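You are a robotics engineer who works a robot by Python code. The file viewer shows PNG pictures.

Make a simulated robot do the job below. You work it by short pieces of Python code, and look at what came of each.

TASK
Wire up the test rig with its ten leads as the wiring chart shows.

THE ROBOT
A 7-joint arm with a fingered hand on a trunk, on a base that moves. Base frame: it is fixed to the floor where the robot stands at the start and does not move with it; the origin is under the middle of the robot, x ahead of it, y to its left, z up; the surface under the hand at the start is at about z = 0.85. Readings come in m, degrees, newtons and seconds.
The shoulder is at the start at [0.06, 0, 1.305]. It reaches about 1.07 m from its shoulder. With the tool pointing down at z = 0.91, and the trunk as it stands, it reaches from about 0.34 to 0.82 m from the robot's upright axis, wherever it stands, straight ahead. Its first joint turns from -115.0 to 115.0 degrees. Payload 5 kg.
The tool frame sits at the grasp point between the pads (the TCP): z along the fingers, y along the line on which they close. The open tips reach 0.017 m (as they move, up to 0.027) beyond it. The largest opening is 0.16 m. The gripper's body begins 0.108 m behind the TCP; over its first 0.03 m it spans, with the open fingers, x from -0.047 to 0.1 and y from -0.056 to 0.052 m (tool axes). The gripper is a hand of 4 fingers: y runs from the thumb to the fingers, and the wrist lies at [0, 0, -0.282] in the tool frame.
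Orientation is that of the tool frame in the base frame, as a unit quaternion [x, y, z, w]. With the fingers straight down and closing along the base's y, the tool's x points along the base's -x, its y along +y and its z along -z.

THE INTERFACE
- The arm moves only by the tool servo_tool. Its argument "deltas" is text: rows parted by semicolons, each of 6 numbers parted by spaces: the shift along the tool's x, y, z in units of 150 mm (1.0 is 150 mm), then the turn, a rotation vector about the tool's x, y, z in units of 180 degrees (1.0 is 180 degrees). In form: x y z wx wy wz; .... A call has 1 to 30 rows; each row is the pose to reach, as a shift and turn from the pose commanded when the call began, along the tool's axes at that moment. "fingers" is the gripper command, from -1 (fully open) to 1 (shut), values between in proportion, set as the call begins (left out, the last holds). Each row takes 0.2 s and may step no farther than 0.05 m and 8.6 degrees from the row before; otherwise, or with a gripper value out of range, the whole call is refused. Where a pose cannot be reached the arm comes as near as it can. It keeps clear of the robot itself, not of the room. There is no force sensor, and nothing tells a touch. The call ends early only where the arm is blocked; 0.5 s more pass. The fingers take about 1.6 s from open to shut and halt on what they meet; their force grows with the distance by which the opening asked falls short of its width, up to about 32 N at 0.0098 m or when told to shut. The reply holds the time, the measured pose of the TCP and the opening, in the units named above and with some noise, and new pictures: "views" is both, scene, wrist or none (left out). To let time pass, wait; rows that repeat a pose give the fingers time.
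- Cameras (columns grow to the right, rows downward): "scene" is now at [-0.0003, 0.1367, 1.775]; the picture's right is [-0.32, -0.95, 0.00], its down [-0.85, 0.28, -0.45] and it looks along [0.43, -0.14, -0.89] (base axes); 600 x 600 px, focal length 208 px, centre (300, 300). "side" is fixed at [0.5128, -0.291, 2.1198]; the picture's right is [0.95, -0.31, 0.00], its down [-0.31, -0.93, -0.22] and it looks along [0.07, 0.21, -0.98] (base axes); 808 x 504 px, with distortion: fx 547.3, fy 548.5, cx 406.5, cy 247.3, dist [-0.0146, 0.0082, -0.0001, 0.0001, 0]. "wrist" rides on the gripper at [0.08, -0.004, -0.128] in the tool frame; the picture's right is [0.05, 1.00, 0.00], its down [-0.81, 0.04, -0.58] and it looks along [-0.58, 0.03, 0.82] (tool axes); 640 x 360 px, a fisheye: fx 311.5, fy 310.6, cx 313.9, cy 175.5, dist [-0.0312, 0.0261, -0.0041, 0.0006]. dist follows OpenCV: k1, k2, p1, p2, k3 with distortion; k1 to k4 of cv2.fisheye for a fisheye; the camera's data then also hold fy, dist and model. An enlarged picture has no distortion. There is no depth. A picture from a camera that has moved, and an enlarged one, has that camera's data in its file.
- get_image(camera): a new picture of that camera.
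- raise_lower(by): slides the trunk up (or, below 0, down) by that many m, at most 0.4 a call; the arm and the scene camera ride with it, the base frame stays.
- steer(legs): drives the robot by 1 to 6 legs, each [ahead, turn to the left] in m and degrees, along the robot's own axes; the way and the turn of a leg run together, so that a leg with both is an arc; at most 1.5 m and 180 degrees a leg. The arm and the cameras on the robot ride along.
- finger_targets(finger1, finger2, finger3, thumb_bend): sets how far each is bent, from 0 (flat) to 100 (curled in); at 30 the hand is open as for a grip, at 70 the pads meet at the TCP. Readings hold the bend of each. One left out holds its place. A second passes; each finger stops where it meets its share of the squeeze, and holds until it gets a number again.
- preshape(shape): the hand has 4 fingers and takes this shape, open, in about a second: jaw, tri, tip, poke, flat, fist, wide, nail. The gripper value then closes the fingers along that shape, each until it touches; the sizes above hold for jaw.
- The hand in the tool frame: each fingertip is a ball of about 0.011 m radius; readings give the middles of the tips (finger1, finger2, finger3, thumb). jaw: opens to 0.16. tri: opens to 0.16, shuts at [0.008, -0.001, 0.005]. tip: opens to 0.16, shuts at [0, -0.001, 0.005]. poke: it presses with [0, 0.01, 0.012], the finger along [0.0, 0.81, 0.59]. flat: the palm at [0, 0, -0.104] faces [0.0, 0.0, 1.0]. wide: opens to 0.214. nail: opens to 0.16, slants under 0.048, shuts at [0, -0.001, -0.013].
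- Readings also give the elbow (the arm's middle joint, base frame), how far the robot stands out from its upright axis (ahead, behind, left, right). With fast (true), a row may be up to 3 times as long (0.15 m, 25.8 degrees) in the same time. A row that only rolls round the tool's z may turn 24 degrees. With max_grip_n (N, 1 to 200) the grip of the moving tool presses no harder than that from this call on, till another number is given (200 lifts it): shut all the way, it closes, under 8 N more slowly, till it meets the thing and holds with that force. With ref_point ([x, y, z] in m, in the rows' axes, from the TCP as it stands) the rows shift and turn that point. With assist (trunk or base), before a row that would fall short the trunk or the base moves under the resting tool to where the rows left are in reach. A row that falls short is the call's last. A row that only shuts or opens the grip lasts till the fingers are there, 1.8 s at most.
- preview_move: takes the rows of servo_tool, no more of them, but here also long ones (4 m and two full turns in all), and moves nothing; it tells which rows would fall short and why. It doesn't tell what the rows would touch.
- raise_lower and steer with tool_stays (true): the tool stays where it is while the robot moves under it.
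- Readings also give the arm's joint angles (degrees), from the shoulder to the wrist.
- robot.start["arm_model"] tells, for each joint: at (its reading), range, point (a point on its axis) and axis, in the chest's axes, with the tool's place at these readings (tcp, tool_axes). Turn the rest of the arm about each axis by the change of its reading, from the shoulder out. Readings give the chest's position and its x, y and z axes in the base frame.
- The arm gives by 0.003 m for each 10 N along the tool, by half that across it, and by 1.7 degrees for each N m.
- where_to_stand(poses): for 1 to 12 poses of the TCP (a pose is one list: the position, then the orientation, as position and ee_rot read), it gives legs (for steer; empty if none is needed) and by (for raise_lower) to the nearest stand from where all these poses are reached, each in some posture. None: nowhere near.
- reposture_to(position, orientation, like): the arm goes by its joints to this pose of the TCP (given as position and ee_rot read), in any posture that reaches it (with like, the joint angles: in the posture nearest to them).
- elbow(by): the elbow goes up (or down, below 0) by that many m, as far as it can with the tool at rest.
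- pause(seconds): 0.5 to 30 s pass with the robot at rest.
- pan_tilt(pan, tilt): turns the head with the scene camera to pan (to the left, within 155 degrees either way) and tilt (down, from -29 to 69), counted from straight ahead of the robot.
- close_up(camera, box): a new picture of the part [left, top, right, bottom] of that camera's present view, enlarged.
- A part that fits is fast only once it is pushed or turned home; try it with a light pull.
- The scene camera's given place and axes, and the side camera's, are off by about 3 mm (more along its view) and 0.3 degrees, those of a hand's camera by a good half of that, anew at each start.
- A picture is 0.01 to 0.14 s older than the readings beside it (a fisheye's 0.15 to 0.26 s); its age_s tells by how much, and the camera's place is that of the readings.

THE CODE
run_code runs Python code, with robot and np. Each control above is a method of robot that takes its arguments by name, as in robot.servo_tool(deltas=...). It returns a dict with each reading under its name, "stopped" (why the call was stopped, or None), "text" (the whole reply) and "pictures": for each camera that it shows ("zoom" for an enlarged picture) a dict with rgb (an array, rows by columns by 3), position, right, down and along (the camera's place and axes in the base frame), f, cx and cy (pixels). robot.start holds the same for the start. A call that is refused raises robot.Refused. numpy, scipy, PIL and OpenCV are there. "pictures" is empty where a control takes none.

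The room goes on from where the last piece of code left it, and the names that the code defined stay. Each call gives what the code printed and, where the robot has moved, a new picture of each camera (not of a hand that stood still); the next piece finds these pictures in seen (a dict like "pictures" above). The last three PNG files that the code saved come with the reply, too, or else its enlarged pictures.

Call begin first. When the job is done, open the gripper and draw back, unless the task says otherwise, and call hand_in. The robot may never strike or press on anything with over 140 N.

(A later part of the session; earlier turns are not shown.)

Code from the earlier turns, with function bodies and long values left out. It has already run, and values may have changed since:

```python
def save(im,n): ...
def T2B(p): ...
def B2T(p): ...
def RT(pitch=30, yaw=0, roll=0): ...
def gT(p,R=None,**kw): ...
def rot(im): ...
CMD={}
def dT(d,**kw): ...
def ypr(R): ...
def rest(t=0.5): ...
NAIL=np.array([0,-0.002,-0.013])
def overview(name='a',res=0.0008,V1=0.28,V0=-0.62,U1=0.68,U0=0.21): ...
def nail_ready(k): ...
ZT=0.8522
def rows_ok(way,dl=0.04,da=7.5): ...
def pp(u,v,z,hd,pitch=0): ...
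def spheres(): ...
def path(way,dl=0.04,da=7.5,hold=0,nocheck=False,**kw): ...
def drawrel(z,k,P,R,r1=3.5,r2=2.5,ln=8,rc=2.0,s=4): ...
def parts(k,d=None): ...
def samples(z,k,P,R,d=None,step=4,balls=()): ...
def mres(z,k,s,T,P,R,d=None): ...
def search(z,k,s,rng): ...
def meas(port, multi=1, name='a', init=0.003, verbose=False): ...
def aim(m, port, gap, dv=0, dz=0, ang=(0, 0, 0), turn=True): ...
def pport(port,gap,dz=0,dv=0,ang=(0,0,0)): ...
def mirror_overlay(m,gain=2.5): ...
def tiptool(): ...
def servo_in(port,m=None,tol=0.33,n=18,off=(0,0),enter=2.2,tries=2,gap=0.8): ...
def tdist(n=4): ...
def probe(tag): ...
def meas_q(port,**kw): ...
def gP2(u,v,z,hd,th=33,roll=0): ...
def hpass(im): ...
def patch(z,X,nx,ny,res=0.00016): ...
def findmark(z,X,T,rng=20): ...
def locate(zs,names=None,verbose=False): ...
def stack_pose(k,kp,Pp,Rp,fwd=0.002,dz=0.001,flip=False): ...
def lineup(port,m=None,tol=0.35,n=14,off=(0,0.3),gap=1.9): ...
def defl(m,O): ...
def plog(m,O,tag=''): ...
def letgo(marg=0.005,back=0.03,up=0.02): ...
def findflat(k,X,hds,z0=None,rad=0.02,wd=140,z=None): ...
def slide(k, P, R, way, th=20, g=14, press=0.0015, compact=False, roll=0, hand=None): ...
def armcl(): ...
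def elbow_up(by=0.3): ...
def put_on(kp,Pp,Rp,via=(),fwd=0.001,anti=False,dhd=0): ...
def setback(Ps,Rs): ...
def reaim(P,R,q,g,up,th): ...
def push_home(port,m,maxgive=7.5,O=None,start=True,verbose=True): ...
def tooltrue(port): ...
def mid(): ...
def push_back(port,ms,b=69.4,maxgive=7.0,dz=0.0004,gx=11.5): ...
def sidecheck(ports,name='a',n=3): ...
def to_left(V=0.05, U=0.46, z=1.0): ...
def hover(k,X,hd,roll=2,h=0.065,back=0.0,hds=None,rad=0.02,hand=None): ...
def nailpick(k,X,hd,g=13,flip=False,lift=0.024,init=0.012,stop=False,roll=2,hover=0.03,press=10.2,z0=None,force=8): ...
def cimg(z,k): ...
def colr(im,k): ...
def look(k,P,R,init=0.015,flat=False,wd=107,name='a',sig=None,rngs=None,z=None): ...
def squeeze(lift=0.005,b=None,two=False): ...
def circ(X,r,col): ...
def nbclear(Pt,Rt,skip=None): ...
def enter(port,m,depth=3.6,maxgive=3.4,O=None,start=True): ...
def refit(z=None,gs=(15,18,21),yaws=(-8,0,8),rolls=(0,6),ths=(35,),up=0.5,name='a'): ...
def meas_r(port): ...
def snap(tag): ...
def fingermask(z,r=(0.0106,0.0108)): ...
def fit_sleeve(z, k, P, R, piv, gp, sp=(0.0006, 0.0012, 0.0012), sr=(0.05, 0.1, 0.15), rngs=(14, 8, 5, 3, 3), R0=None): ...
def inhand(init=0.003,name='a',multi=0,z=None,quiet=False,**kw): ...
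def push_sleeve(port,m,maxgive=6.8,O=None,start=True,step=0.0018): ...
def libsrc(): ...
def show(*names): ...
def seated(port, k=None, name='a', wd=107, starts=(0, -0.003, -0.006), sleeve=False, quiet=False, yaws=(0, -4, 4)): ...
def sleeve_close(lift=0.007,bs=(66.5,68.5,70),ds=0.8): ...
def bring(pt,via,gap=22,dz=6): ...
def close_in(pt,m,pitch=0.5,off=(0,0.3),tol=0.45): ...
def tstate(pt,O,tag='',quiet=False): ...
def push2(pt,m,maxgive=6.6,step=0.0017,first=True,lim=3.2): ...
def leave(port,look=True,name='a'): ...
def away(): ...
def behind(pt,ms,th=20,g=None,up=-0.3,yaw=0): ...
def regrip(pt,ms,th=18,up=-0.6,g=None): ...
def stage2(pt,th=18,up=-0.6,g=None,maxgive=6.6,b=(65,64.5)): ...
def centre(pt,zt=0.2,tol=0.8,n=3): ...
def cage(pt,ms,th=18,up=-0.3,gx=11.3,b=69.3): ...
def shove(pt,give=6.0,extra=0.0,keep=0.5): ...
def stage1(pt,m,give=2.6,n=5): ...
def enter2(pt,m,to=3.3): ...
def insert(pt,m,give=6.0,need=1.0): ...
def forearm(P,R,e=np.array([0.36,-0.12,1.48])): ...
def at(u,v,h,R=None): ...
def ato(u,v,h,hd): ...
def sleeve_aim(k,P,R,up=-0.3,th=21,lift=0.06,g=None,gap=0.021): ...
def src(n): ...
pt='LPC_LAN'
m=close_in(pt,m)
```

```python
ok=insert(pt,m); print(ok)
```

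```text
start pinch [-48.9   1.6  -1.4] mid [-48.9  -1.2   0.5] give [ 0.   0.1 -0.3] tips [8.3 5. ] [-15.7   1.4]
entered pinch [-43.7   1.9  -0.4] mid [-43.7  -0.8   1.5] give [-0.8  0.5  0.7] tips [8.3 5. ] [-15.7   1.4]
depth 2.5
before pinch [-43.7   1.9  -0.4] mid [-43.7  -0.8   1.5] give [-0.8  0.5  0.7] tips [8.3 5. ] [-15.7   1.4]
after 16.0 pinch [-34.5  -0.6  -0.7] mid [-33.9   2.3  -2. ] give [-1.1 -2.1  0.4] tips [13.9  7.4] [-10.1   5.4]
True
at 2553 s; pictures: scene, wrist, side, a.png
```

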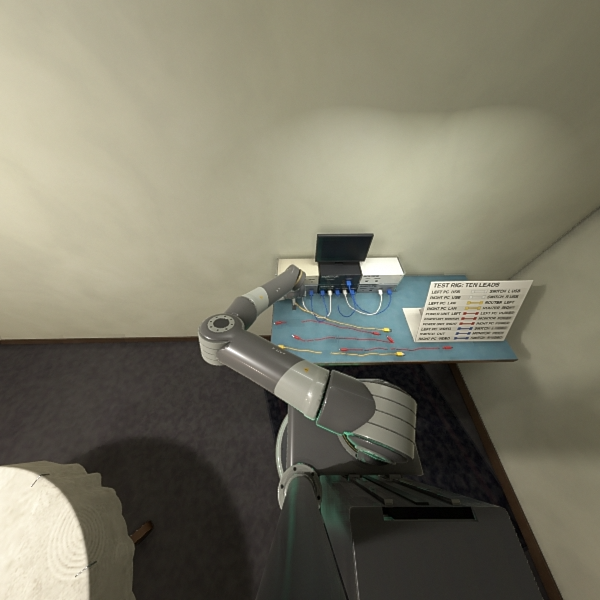

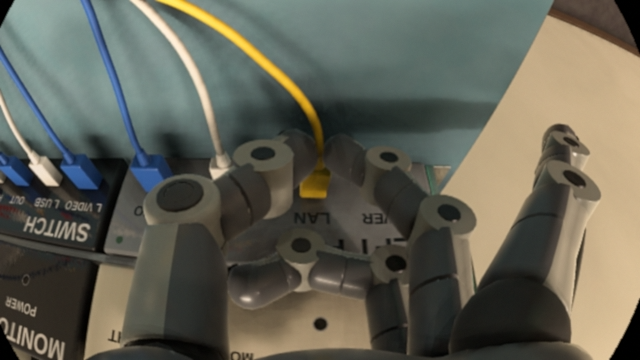

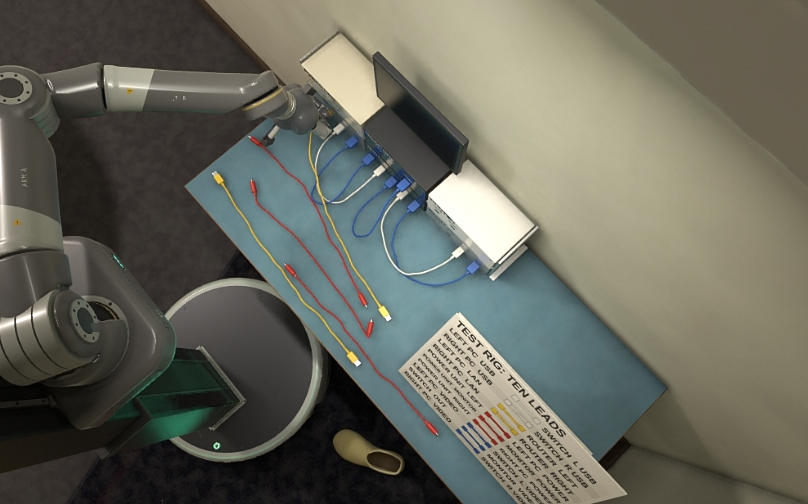

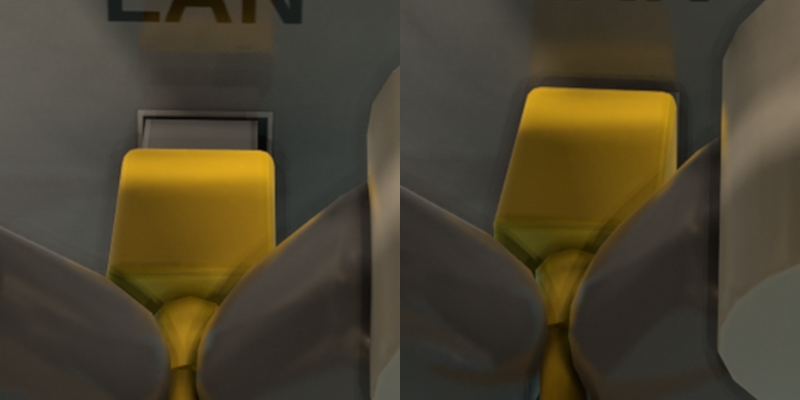

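```python
ms=leave(pt,name='a'); sidecheck([pt,'LPC_USB'],'c')
```

```text
LPC_LAN shoulder [-0.4 -0.   0.2] [-2.6 -1.9 -0.9] hand [-35.3  -0.3  16.5   2.5  19.1   2.4] inl 0.77
at 2558 s; pictures: scene, wrist, side, a.png, c.png
```

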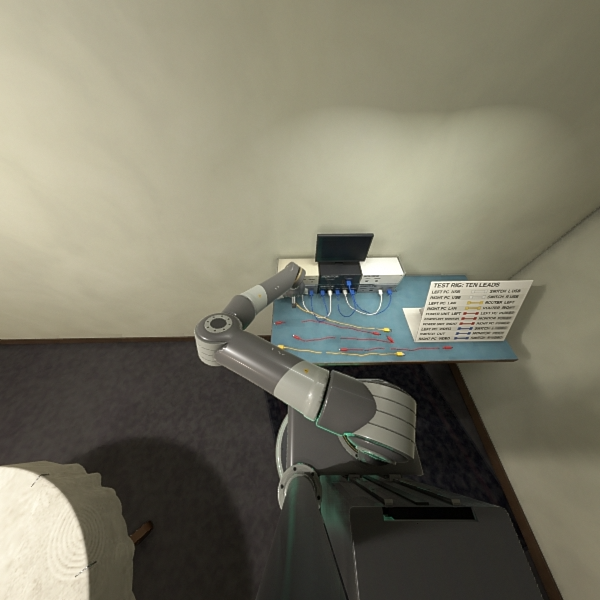

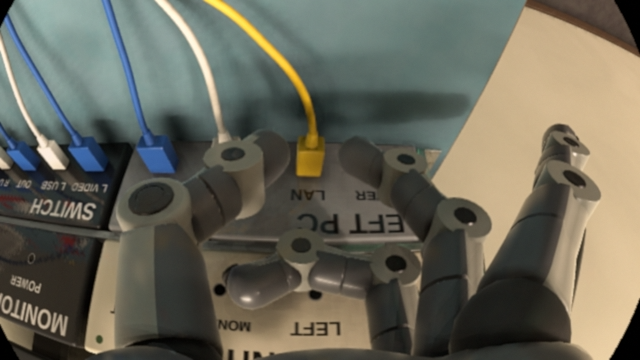

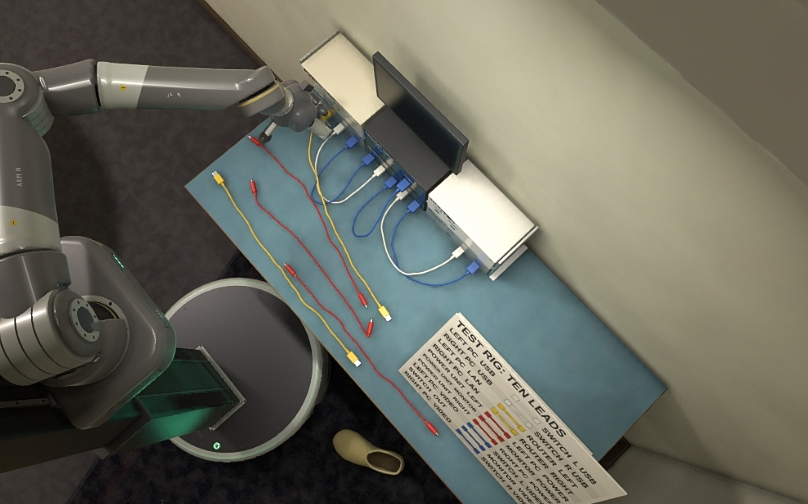

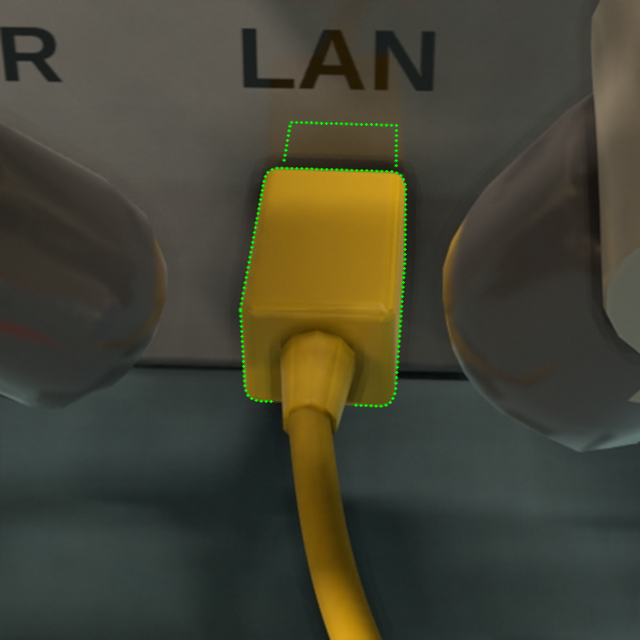

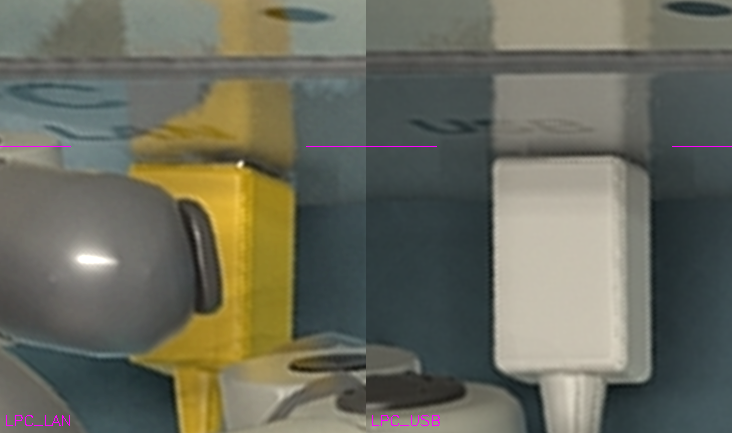

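```python
show('sidecheck')
Ps0,Rs0=CMD['P'].copy(),CMD['R'].copy()
away(); dT([-0.06,0.03,0.02],dl=0.02); rest(); sidecheck([pt,'LPC_USB','LPC_VIDEO'],'c')
```

```text
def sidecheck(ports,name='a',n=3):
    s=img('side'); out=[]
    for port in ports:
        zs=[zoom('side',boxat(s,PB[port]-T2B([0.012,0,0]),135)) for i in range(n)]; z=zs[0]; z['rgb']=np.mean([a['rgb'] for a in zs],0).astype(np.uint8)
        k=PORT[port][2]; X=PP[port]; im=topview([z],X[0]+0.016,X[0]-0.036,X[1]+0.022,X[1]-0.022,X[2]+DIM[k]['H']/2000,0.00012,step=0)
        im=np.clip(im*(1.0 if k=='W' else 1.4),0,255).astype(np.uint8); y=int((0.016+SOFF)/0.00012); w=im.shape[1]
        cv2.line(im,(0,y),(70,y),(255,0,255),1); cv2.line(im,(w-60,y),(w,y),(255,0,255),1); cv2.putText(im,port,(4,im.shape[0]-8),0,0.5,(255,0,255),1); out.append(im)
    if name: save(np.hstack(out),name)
at 2561 s; pictures: scene, wrist, side, c.png
```

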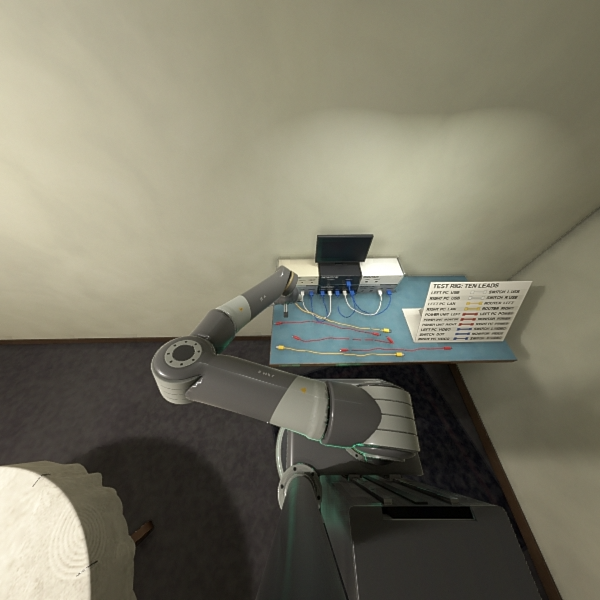

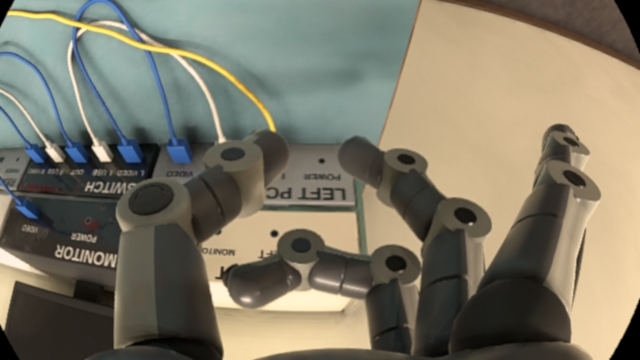

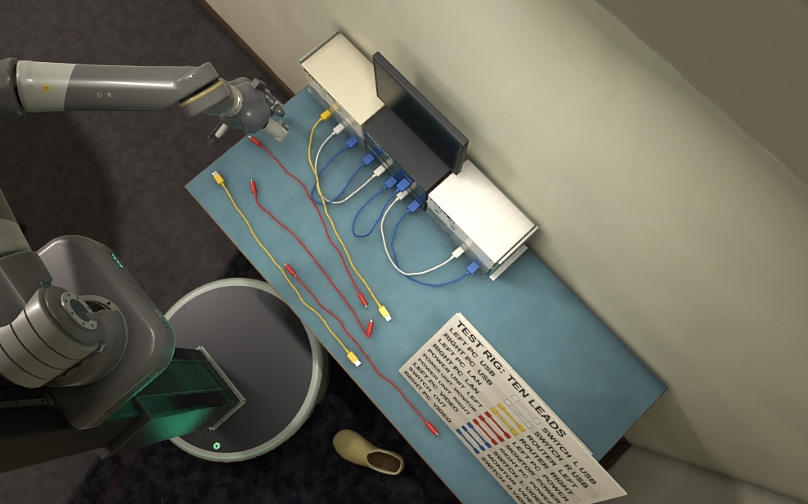

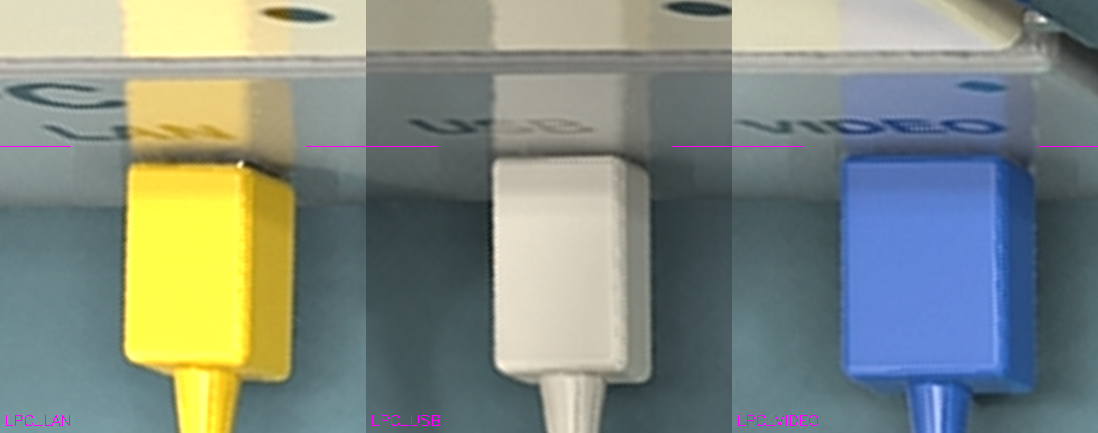

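```python
path([(Ps0+T2B([-0.02,0,0.04]),Rs0),(Ps0,Rs0)],dl=0.02); rest()
ms=seated(pt,starts=(-0.0005,-0.002))
ms,z=cage(pt,ms,th=21,gx=10.3,b=69.8)
save(rot(z['rgb']),'b')
```

```text
LPC_LAN shoulder [-0.5 -0.   0.2] [-2.5 -1.8 -0.8] hand [-36.    0.4  16.2   2.4  18.9   2.4] inl 0.77
LPC_LAN shoulder [-0.6 -0.   0.3] [-2.5 -1.8 -0.9] hand [-34.1  -0.8  -1.    2.4  19.3   1.2] inl 0.79
caged pinch [-34.6   0.7  -1.6] mid [-34.2   0.4  -2.3] give [-0.  0. -0.] tips [12.7  7.2] [-15.3   4.3]
centred pinch [-34.6   1.1   1.3] mid [-34.2   0.8   0.6] give [0.  0.7 0.8] tips [12.7  7.2] [-15.3   4.3]
at 2569 s; pictures: scene, wrist, side, a.png, b.png
```

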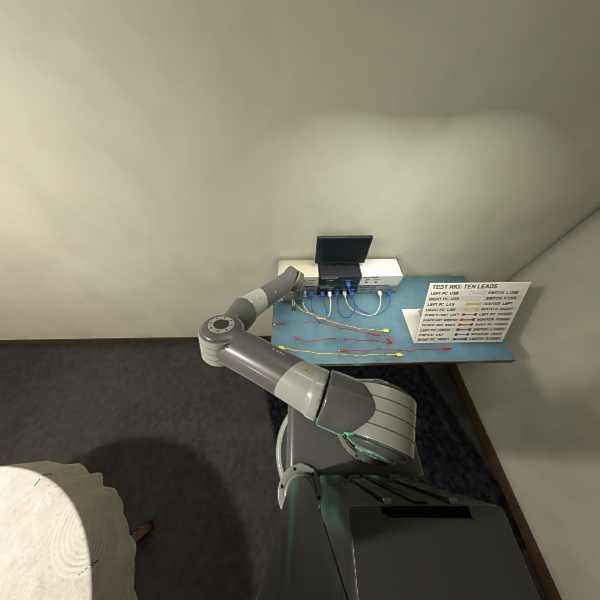

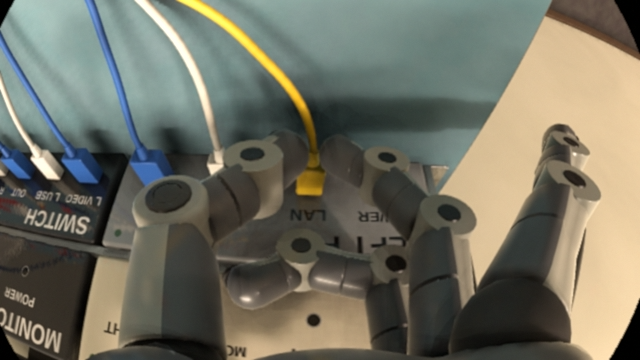

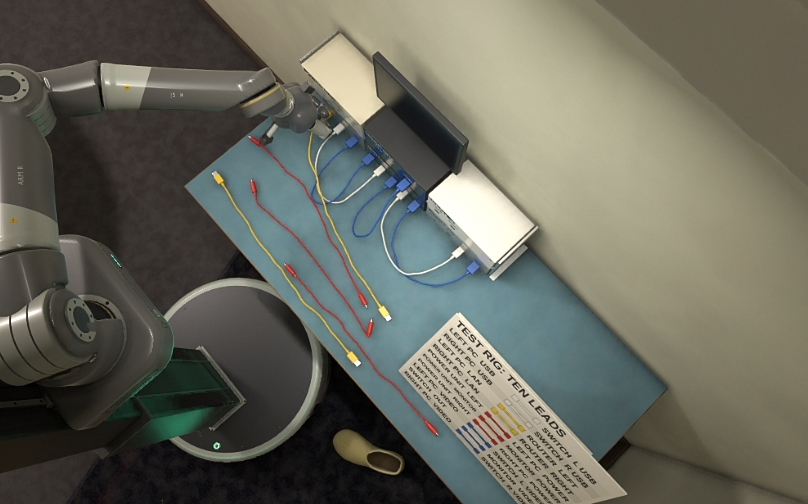

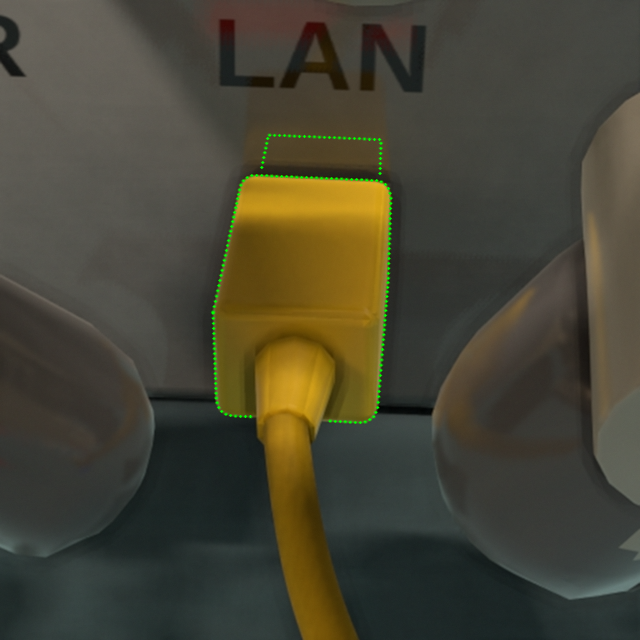

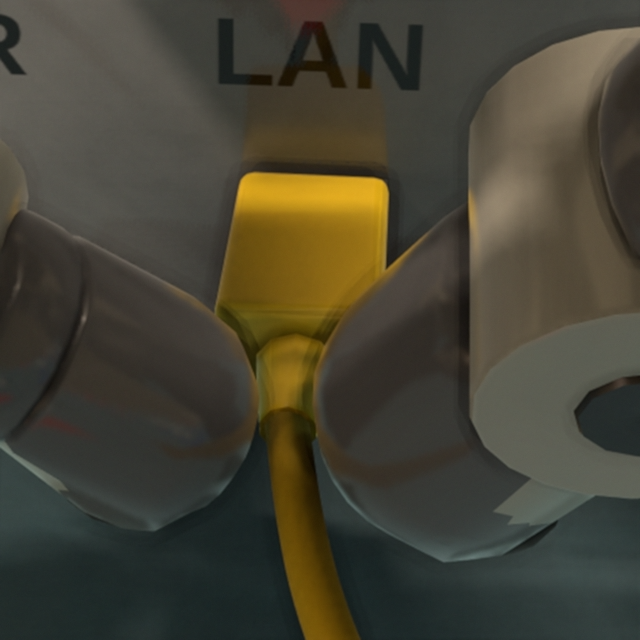

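```python
dT([0,-0.0008,0],hold=1,nocheck=True); rest()
p,md,gv=shove(pt,give=6.0)
ms=leave(pt,name='b'); Ps0,Rs0=CMD['P'].copy(),CMD['R'].copy()
away(); dT([-0.06,0.03,0.02],dl=0.02); rest(); sidecheck([pt,'LPC_USB','LPC_VIDEO'],'c')
```

```text
before pinch [-34.5  -0.    1.1] mid [-34.1  -0.3   0.4] give [0.2 0.4 0.6] tips [12.7  7.2] [-15.3   4.3]
after 7.7 pinch [-33.1  -0.7   1.6] mid [-33.4  -0.5   1.2] give [ 0.3 -0.2  1.1] tips [11.8  6. ] [-13.5   4.6]
LPC_LAN shoulder [-0.2 -0.4  0.5] [-0.1 -0.  -0.7] hand [-36.4   0.1  17.    0.   21.    0.9] inl 0.78
at 2579 s; pictures: scene, wrist, side, a.png, b.png, c.png
```

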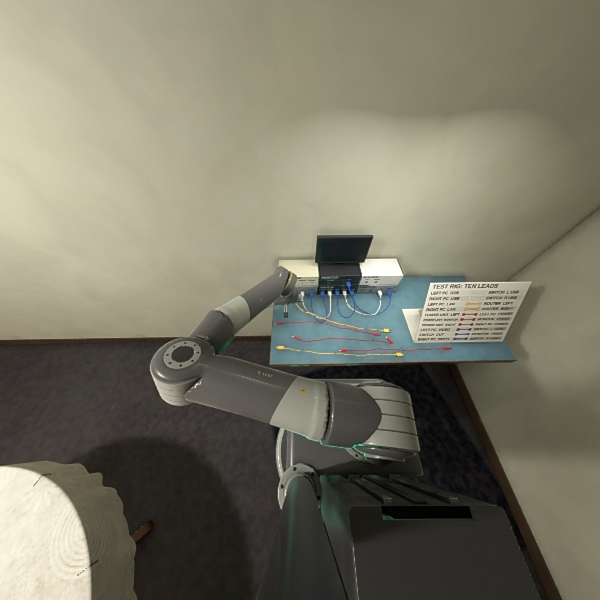

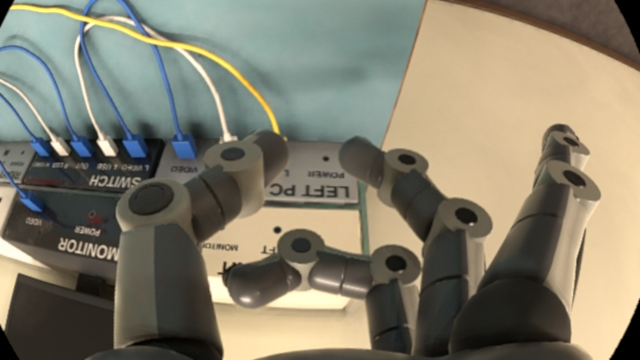

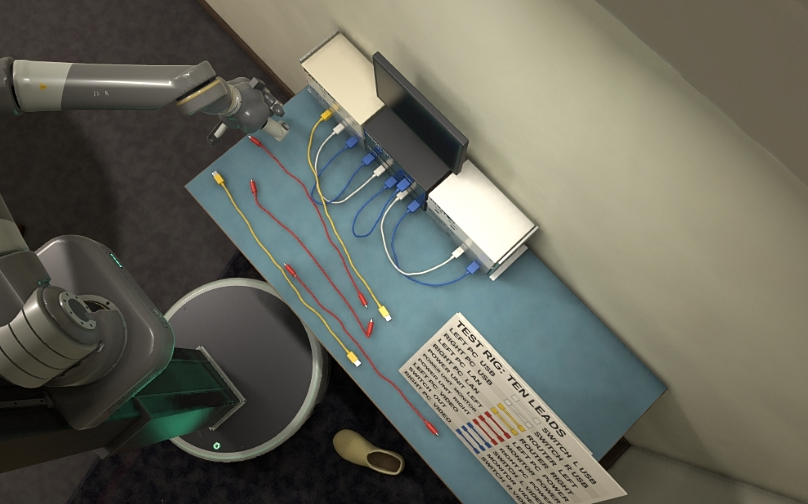

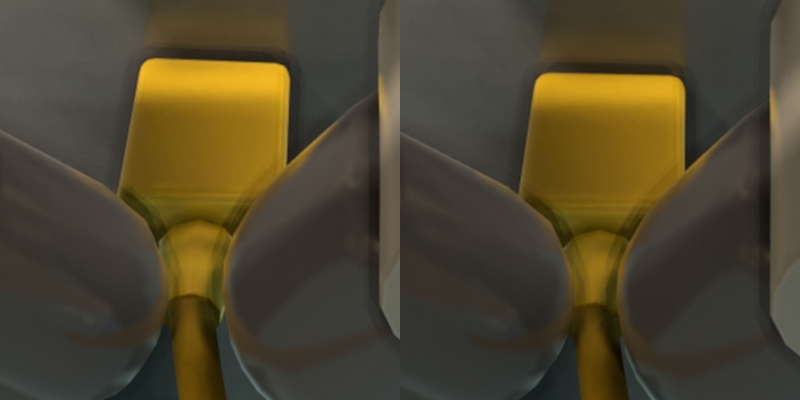

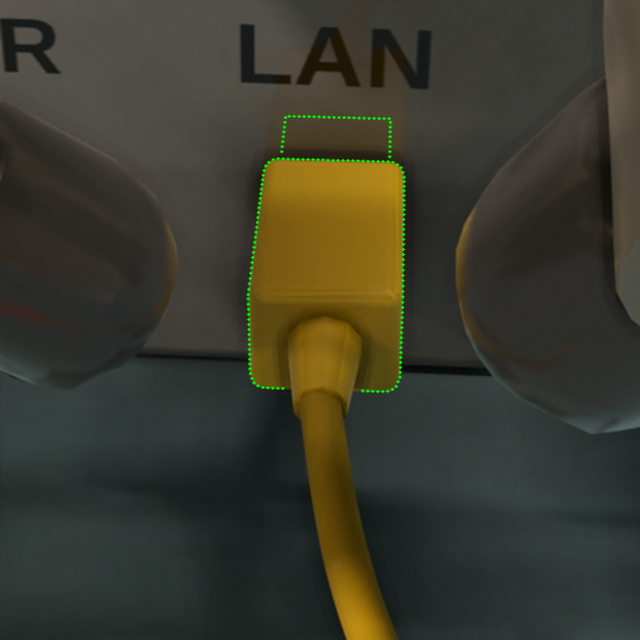

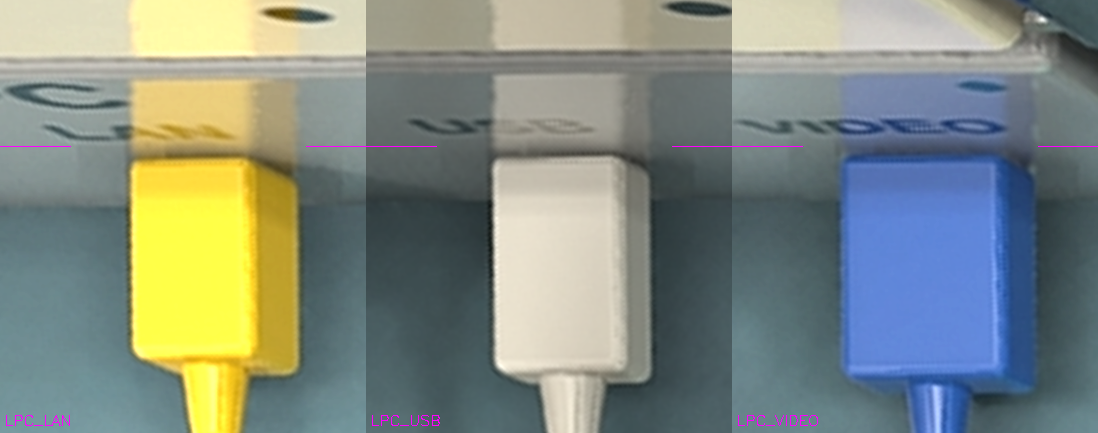

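```python
gT([.47,.15,1.0],RT(30,0)); nail_ready('R')
to_left(0.10,0.45,1.0)
Py,Ry,q=hover('Y',(.315,.167),85,back=-.01)
overview('b'); show('stack_pose','findflat')
```

```text
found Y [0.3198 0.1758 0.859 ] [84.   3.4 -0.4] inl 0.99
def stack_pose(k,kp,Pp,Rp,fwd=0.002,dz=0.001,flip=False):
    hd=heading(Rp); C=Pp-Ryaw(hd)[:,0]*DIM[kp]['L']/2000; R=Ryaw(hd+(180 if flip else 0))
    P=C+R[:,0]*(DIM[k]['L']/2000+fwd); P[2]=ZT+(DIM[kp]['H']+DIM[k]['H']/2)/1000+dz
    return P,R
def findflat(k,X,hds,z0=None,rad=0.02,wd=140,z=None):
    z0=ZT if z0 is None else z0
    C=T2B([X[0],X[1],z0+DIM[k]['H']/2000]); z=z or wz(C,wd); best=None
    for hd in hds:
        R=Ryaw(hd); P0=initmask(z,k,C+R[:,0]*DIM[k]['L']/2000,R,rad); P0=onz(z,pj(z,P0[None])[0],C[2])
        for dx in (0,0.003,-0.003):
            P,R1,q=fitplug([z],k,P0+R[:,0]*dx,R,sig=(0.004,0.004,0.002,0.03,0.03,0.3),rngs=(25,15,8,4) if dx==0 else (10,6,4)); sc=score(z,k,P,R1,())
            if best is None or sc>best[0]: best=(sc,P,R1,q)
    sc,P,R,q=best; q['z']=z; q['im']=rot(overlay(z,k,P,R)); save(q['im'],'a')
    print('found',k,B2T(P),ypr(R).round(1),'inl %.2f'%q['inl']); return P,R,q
at 2594 s; pictures: scene, wrist, side, a.png, b.png
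```

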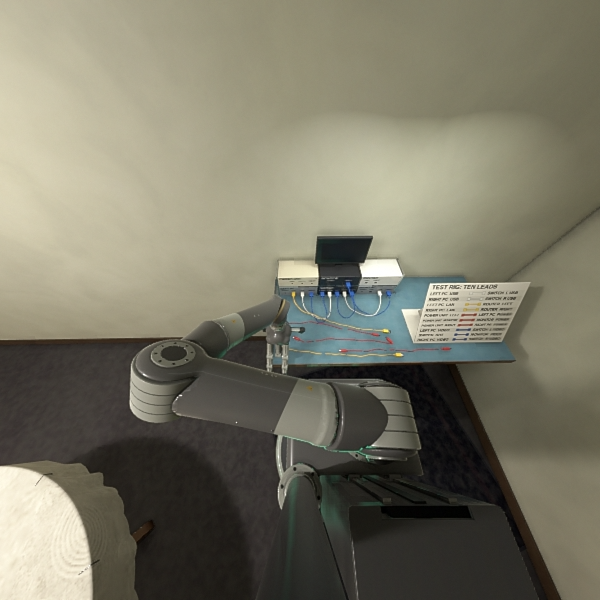

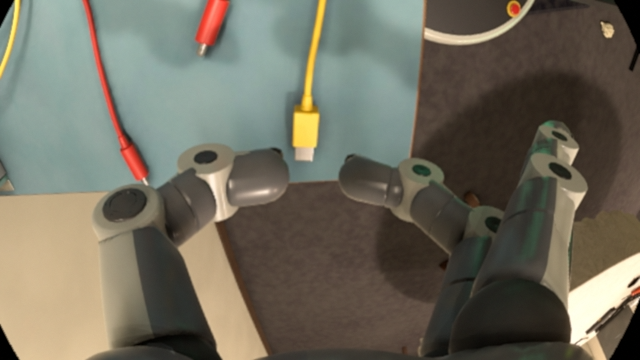

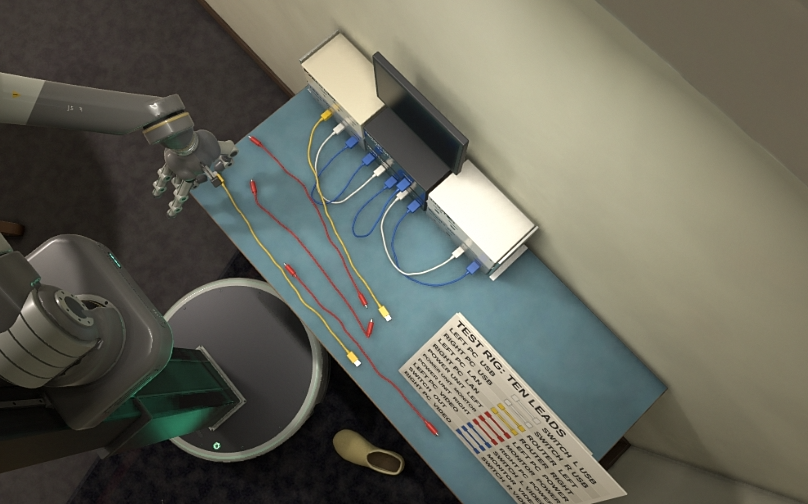

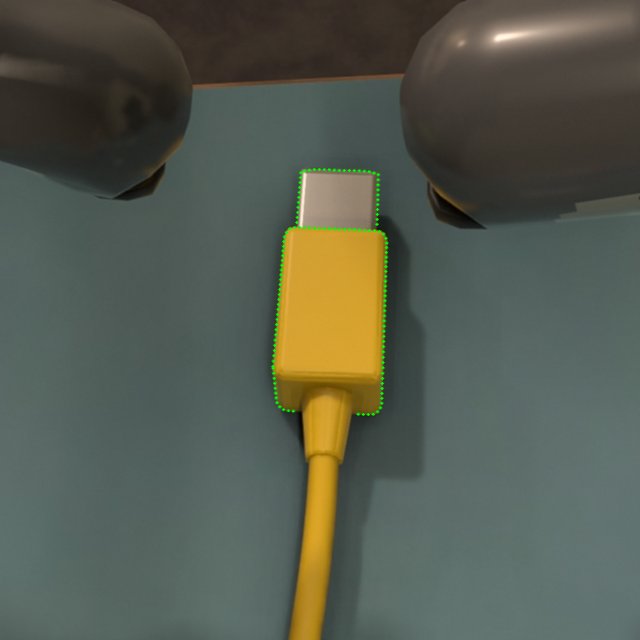

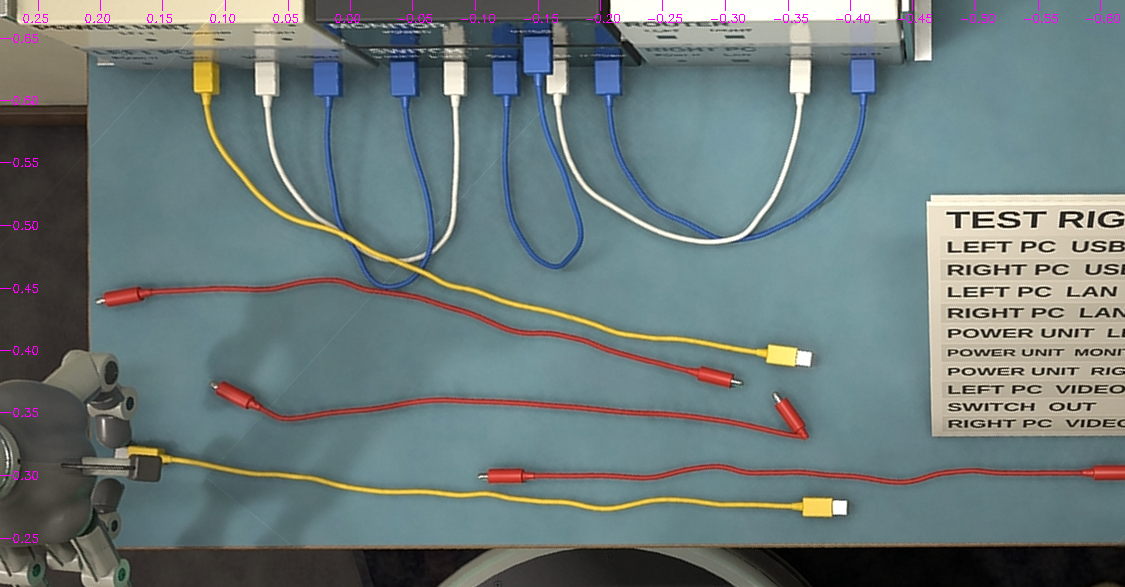

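```python
R=RT(0,63,2); way=[(T2B([.365,.092,ZT+.075])-R@NAIL,R)]
print(rows_ok(way)); path(way); rest()
ok=nailpick('R',(.372,.105),63,g=14,press=11.8); print(ok)
```

```text
True
found R [0.3735 0.1056 0.8586] [63.2  3.5  0. ] inl 0.87
[-14.1  -0.3   6.7] h 12.7 inl 0.85
   in hand [-15.2   2.2 -10.5] [0.3 1.1 2.5] inl 0.58 sc 99 T [0.373  0.1061 0.8798] [63.   0.9  0. ]
gap 29.2 [6.0, 74.0, 7.0, 59.0]
True
at 2606 s; pictures: scene, wrist, side, a.png
```

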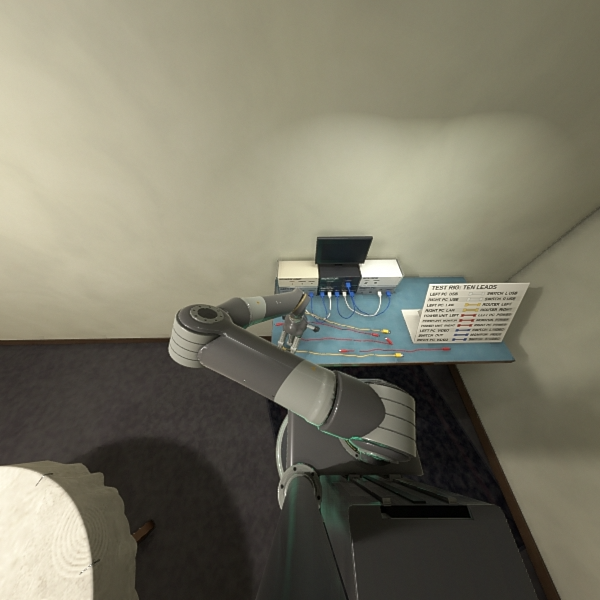

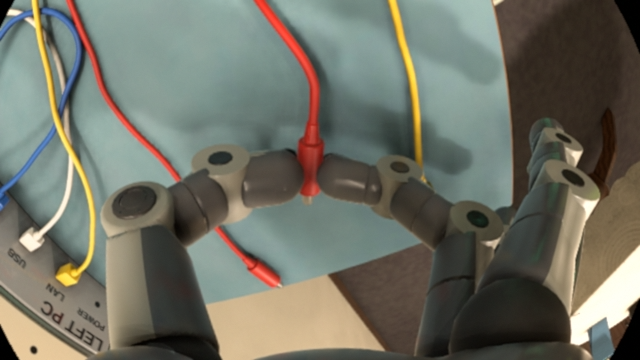

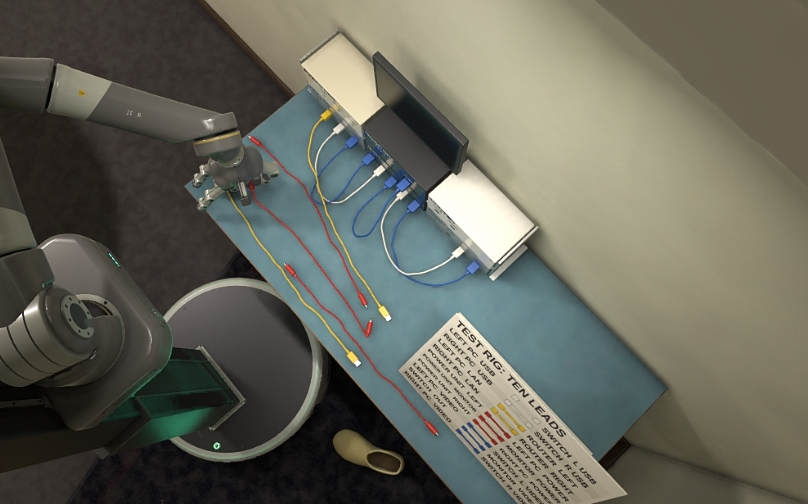

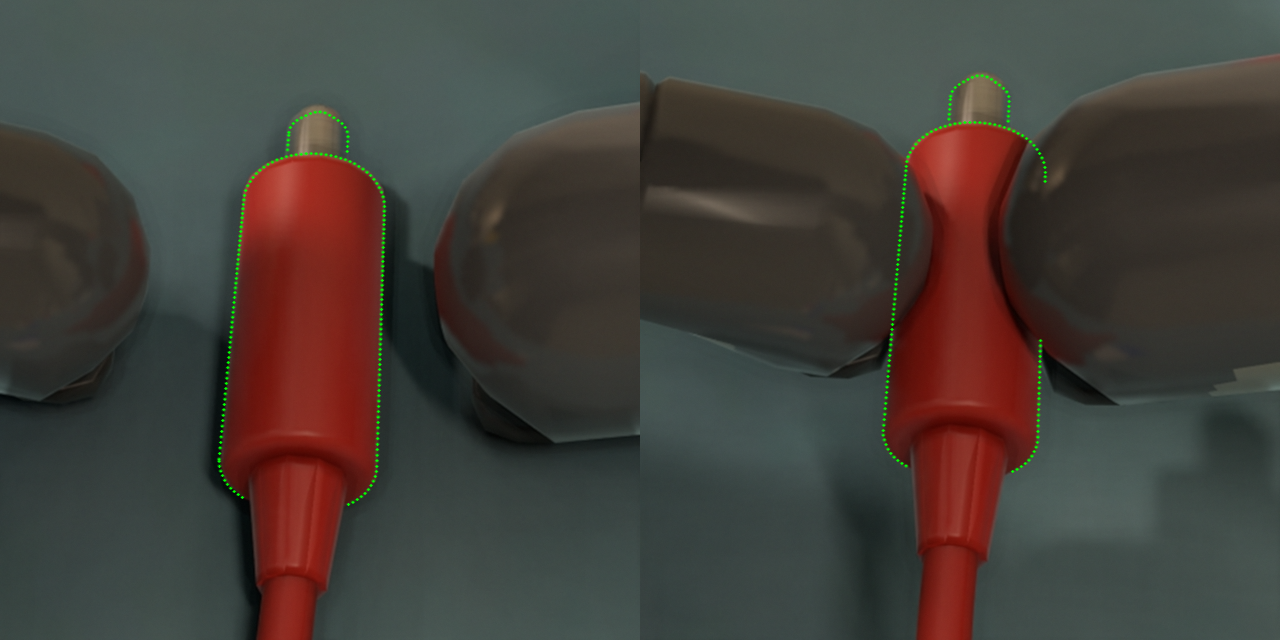

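```python
P,R=put_on('Y',Py,Ry,via=[pp(.345,.112,.888,85),pp(.324,.135,.888,96)],fwd=0.0,dhd=10)
print(B2T(P).round(4),ypr(R).round(1))
```

```text
in hand [-16.8   2.1  -8.5] [ 0.4 -2.1  2.4] inl 0.64 sc 101 T [0.3182 0.1753 0.8728] [94.3  0.7  0. ]
   in hand [-17.1   2.1  -8.2] [ 0.8 -2.6  2.4] inl 0.68 sc 100 T [0.3179 0.1786 0.8718] [94.1  0.3  0. ]
plug R T [0.3224 0.179  0.8705] ypr [80.  -5.3  0.7] inl 0.53 n 130
moved [ 0.9 -4.9 -1.6] -14.0
[0.3224 0.179  0.8705] [80.  -5.3  0.7]
at 2615 s; pictures: scene, wrist, side, a.png
```

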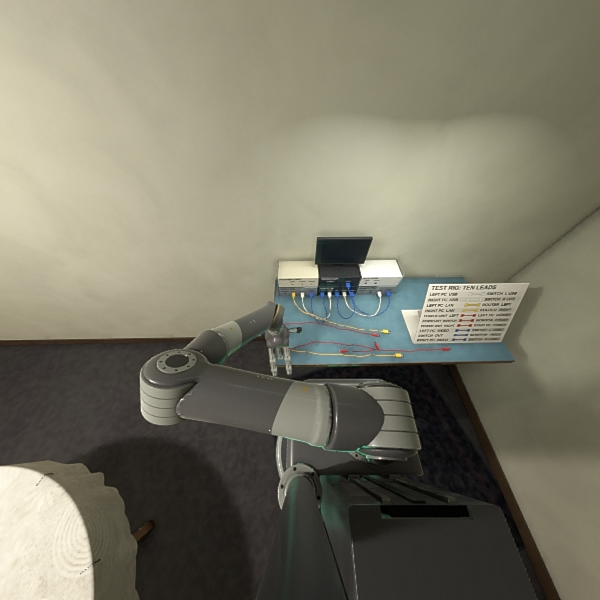

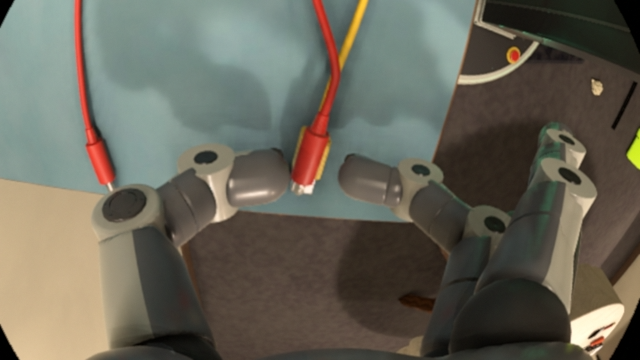

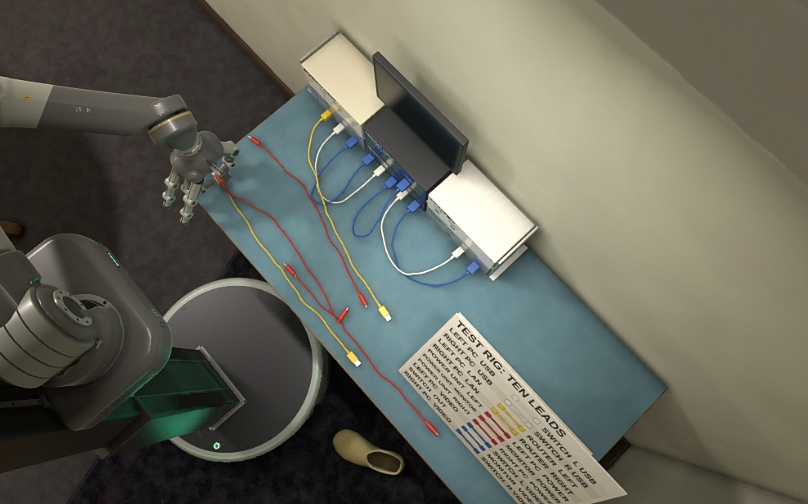

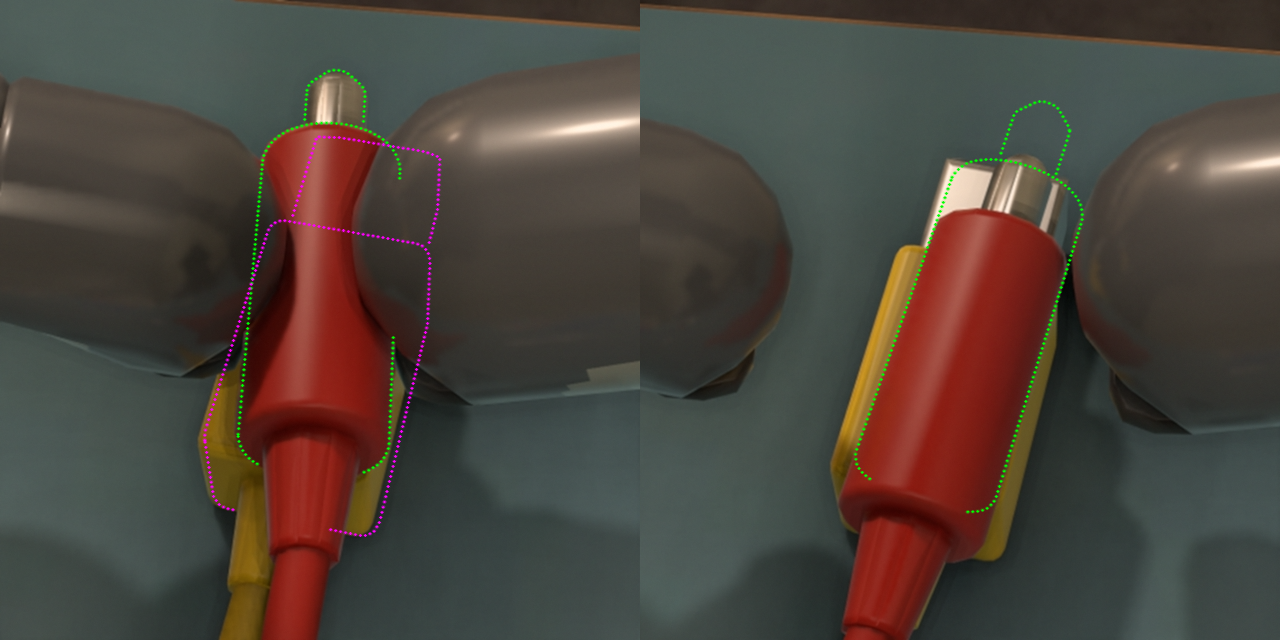

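```python
dT([0,0,0.02],dl=0.008); rest()
C=B2T(P-R[:,0]*0.019)
P,R,q=findflat('R',C,[80],z0=ZT+0.01285,rad=0.008,wd=110)
show('regrasp','look','inhand')
```

```text
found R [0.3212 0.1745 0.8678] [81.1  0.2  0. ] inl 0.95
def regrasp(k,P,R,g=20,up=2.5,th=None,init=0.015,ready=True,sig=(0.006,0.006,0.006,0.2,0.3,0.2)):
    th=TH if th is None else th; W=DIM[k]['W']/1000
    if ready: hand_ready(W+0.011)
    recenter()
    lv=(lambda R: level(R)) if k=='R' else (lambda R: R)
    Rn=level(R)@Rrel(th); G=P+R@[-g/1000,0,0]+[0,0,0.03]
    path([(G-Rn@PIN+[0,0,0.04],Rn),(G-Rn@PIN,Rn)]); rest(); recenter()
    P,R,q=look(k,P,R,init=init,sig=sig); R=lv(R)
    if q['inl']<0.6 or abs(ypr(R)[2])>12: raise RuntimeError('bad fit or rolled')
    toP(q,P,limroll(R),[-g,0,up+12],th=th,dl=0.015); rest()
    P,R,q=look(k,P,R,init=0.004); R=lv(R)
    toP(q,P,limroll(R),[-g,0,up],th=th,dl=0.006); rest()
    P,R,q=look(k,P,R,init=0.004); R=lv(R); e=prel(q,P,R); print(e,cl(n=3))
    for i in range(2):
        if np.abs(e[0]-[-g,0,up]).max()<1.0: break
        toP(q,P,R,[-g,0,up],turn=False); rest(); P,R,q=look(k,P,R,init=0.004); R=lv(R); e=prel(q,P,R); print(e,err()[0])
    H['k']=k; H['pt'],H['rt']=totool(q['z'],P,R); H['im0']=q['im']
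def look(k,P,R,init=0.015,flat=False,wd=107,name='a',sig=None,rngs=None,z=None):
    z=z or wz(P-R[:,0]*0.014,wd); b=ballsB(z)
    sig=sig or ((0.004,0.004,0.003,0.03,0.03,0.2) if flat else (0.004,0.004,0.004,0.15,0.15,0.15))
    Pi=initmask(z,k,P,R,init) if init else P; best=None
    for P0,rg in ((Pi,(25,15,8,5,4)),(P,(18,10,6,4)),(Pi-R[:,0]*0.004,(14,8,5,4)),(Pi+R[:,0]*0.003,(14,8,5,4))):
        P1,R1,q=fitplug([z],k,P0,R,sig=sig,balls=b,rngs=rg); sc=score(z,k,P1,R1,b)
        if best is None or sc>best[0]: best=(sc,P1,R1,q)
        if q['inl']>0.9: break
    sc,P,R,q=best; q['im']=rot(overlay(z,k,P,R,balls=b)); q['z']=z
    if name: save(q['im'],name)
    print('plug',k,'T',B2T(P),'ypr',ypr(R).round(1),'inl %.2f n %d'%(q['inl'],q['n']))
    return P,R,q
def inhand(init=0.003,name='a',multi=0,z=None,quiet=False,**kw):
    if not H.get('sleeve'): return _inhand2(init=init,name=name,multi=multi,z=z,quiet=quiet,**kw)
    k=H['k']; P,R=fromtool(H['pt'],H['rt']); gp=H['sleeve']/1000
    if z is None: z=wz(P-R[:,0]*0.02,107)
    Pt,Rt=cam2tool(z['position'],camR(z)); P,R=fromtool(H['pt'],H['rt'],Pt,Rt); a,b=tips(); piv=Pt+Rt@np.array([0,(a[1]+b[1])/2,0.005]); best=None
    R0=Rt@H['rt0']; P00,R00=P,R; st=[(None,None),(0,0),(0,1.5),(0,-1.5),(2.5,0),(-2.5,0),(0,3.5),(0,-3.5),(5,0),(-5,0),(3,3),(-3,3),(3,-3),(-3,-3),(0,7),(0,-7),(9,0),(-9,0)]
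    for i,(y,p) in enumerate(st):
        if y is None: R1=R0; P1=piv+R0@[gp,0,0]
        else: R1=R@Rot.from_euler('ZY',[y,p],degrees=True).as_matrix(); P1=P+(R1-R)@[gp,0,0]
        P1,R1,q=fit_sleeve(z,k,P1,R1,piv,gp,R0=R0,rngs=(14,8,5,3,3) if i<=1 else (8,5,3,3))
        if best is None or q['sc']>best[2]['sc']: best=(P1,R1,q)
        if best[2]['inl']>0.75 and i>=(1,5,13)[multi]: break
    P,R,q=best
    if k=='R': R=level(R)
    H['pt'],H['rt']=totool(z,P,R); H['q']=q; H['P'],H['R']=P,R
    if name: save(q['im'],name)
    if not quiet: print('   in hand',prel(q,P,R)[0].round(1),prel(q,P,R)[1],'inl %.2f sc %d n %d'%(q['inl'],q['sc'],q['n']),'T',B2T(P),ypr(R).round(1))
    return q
at 2617 s; pictures: scene, wrist, side, a.png
```

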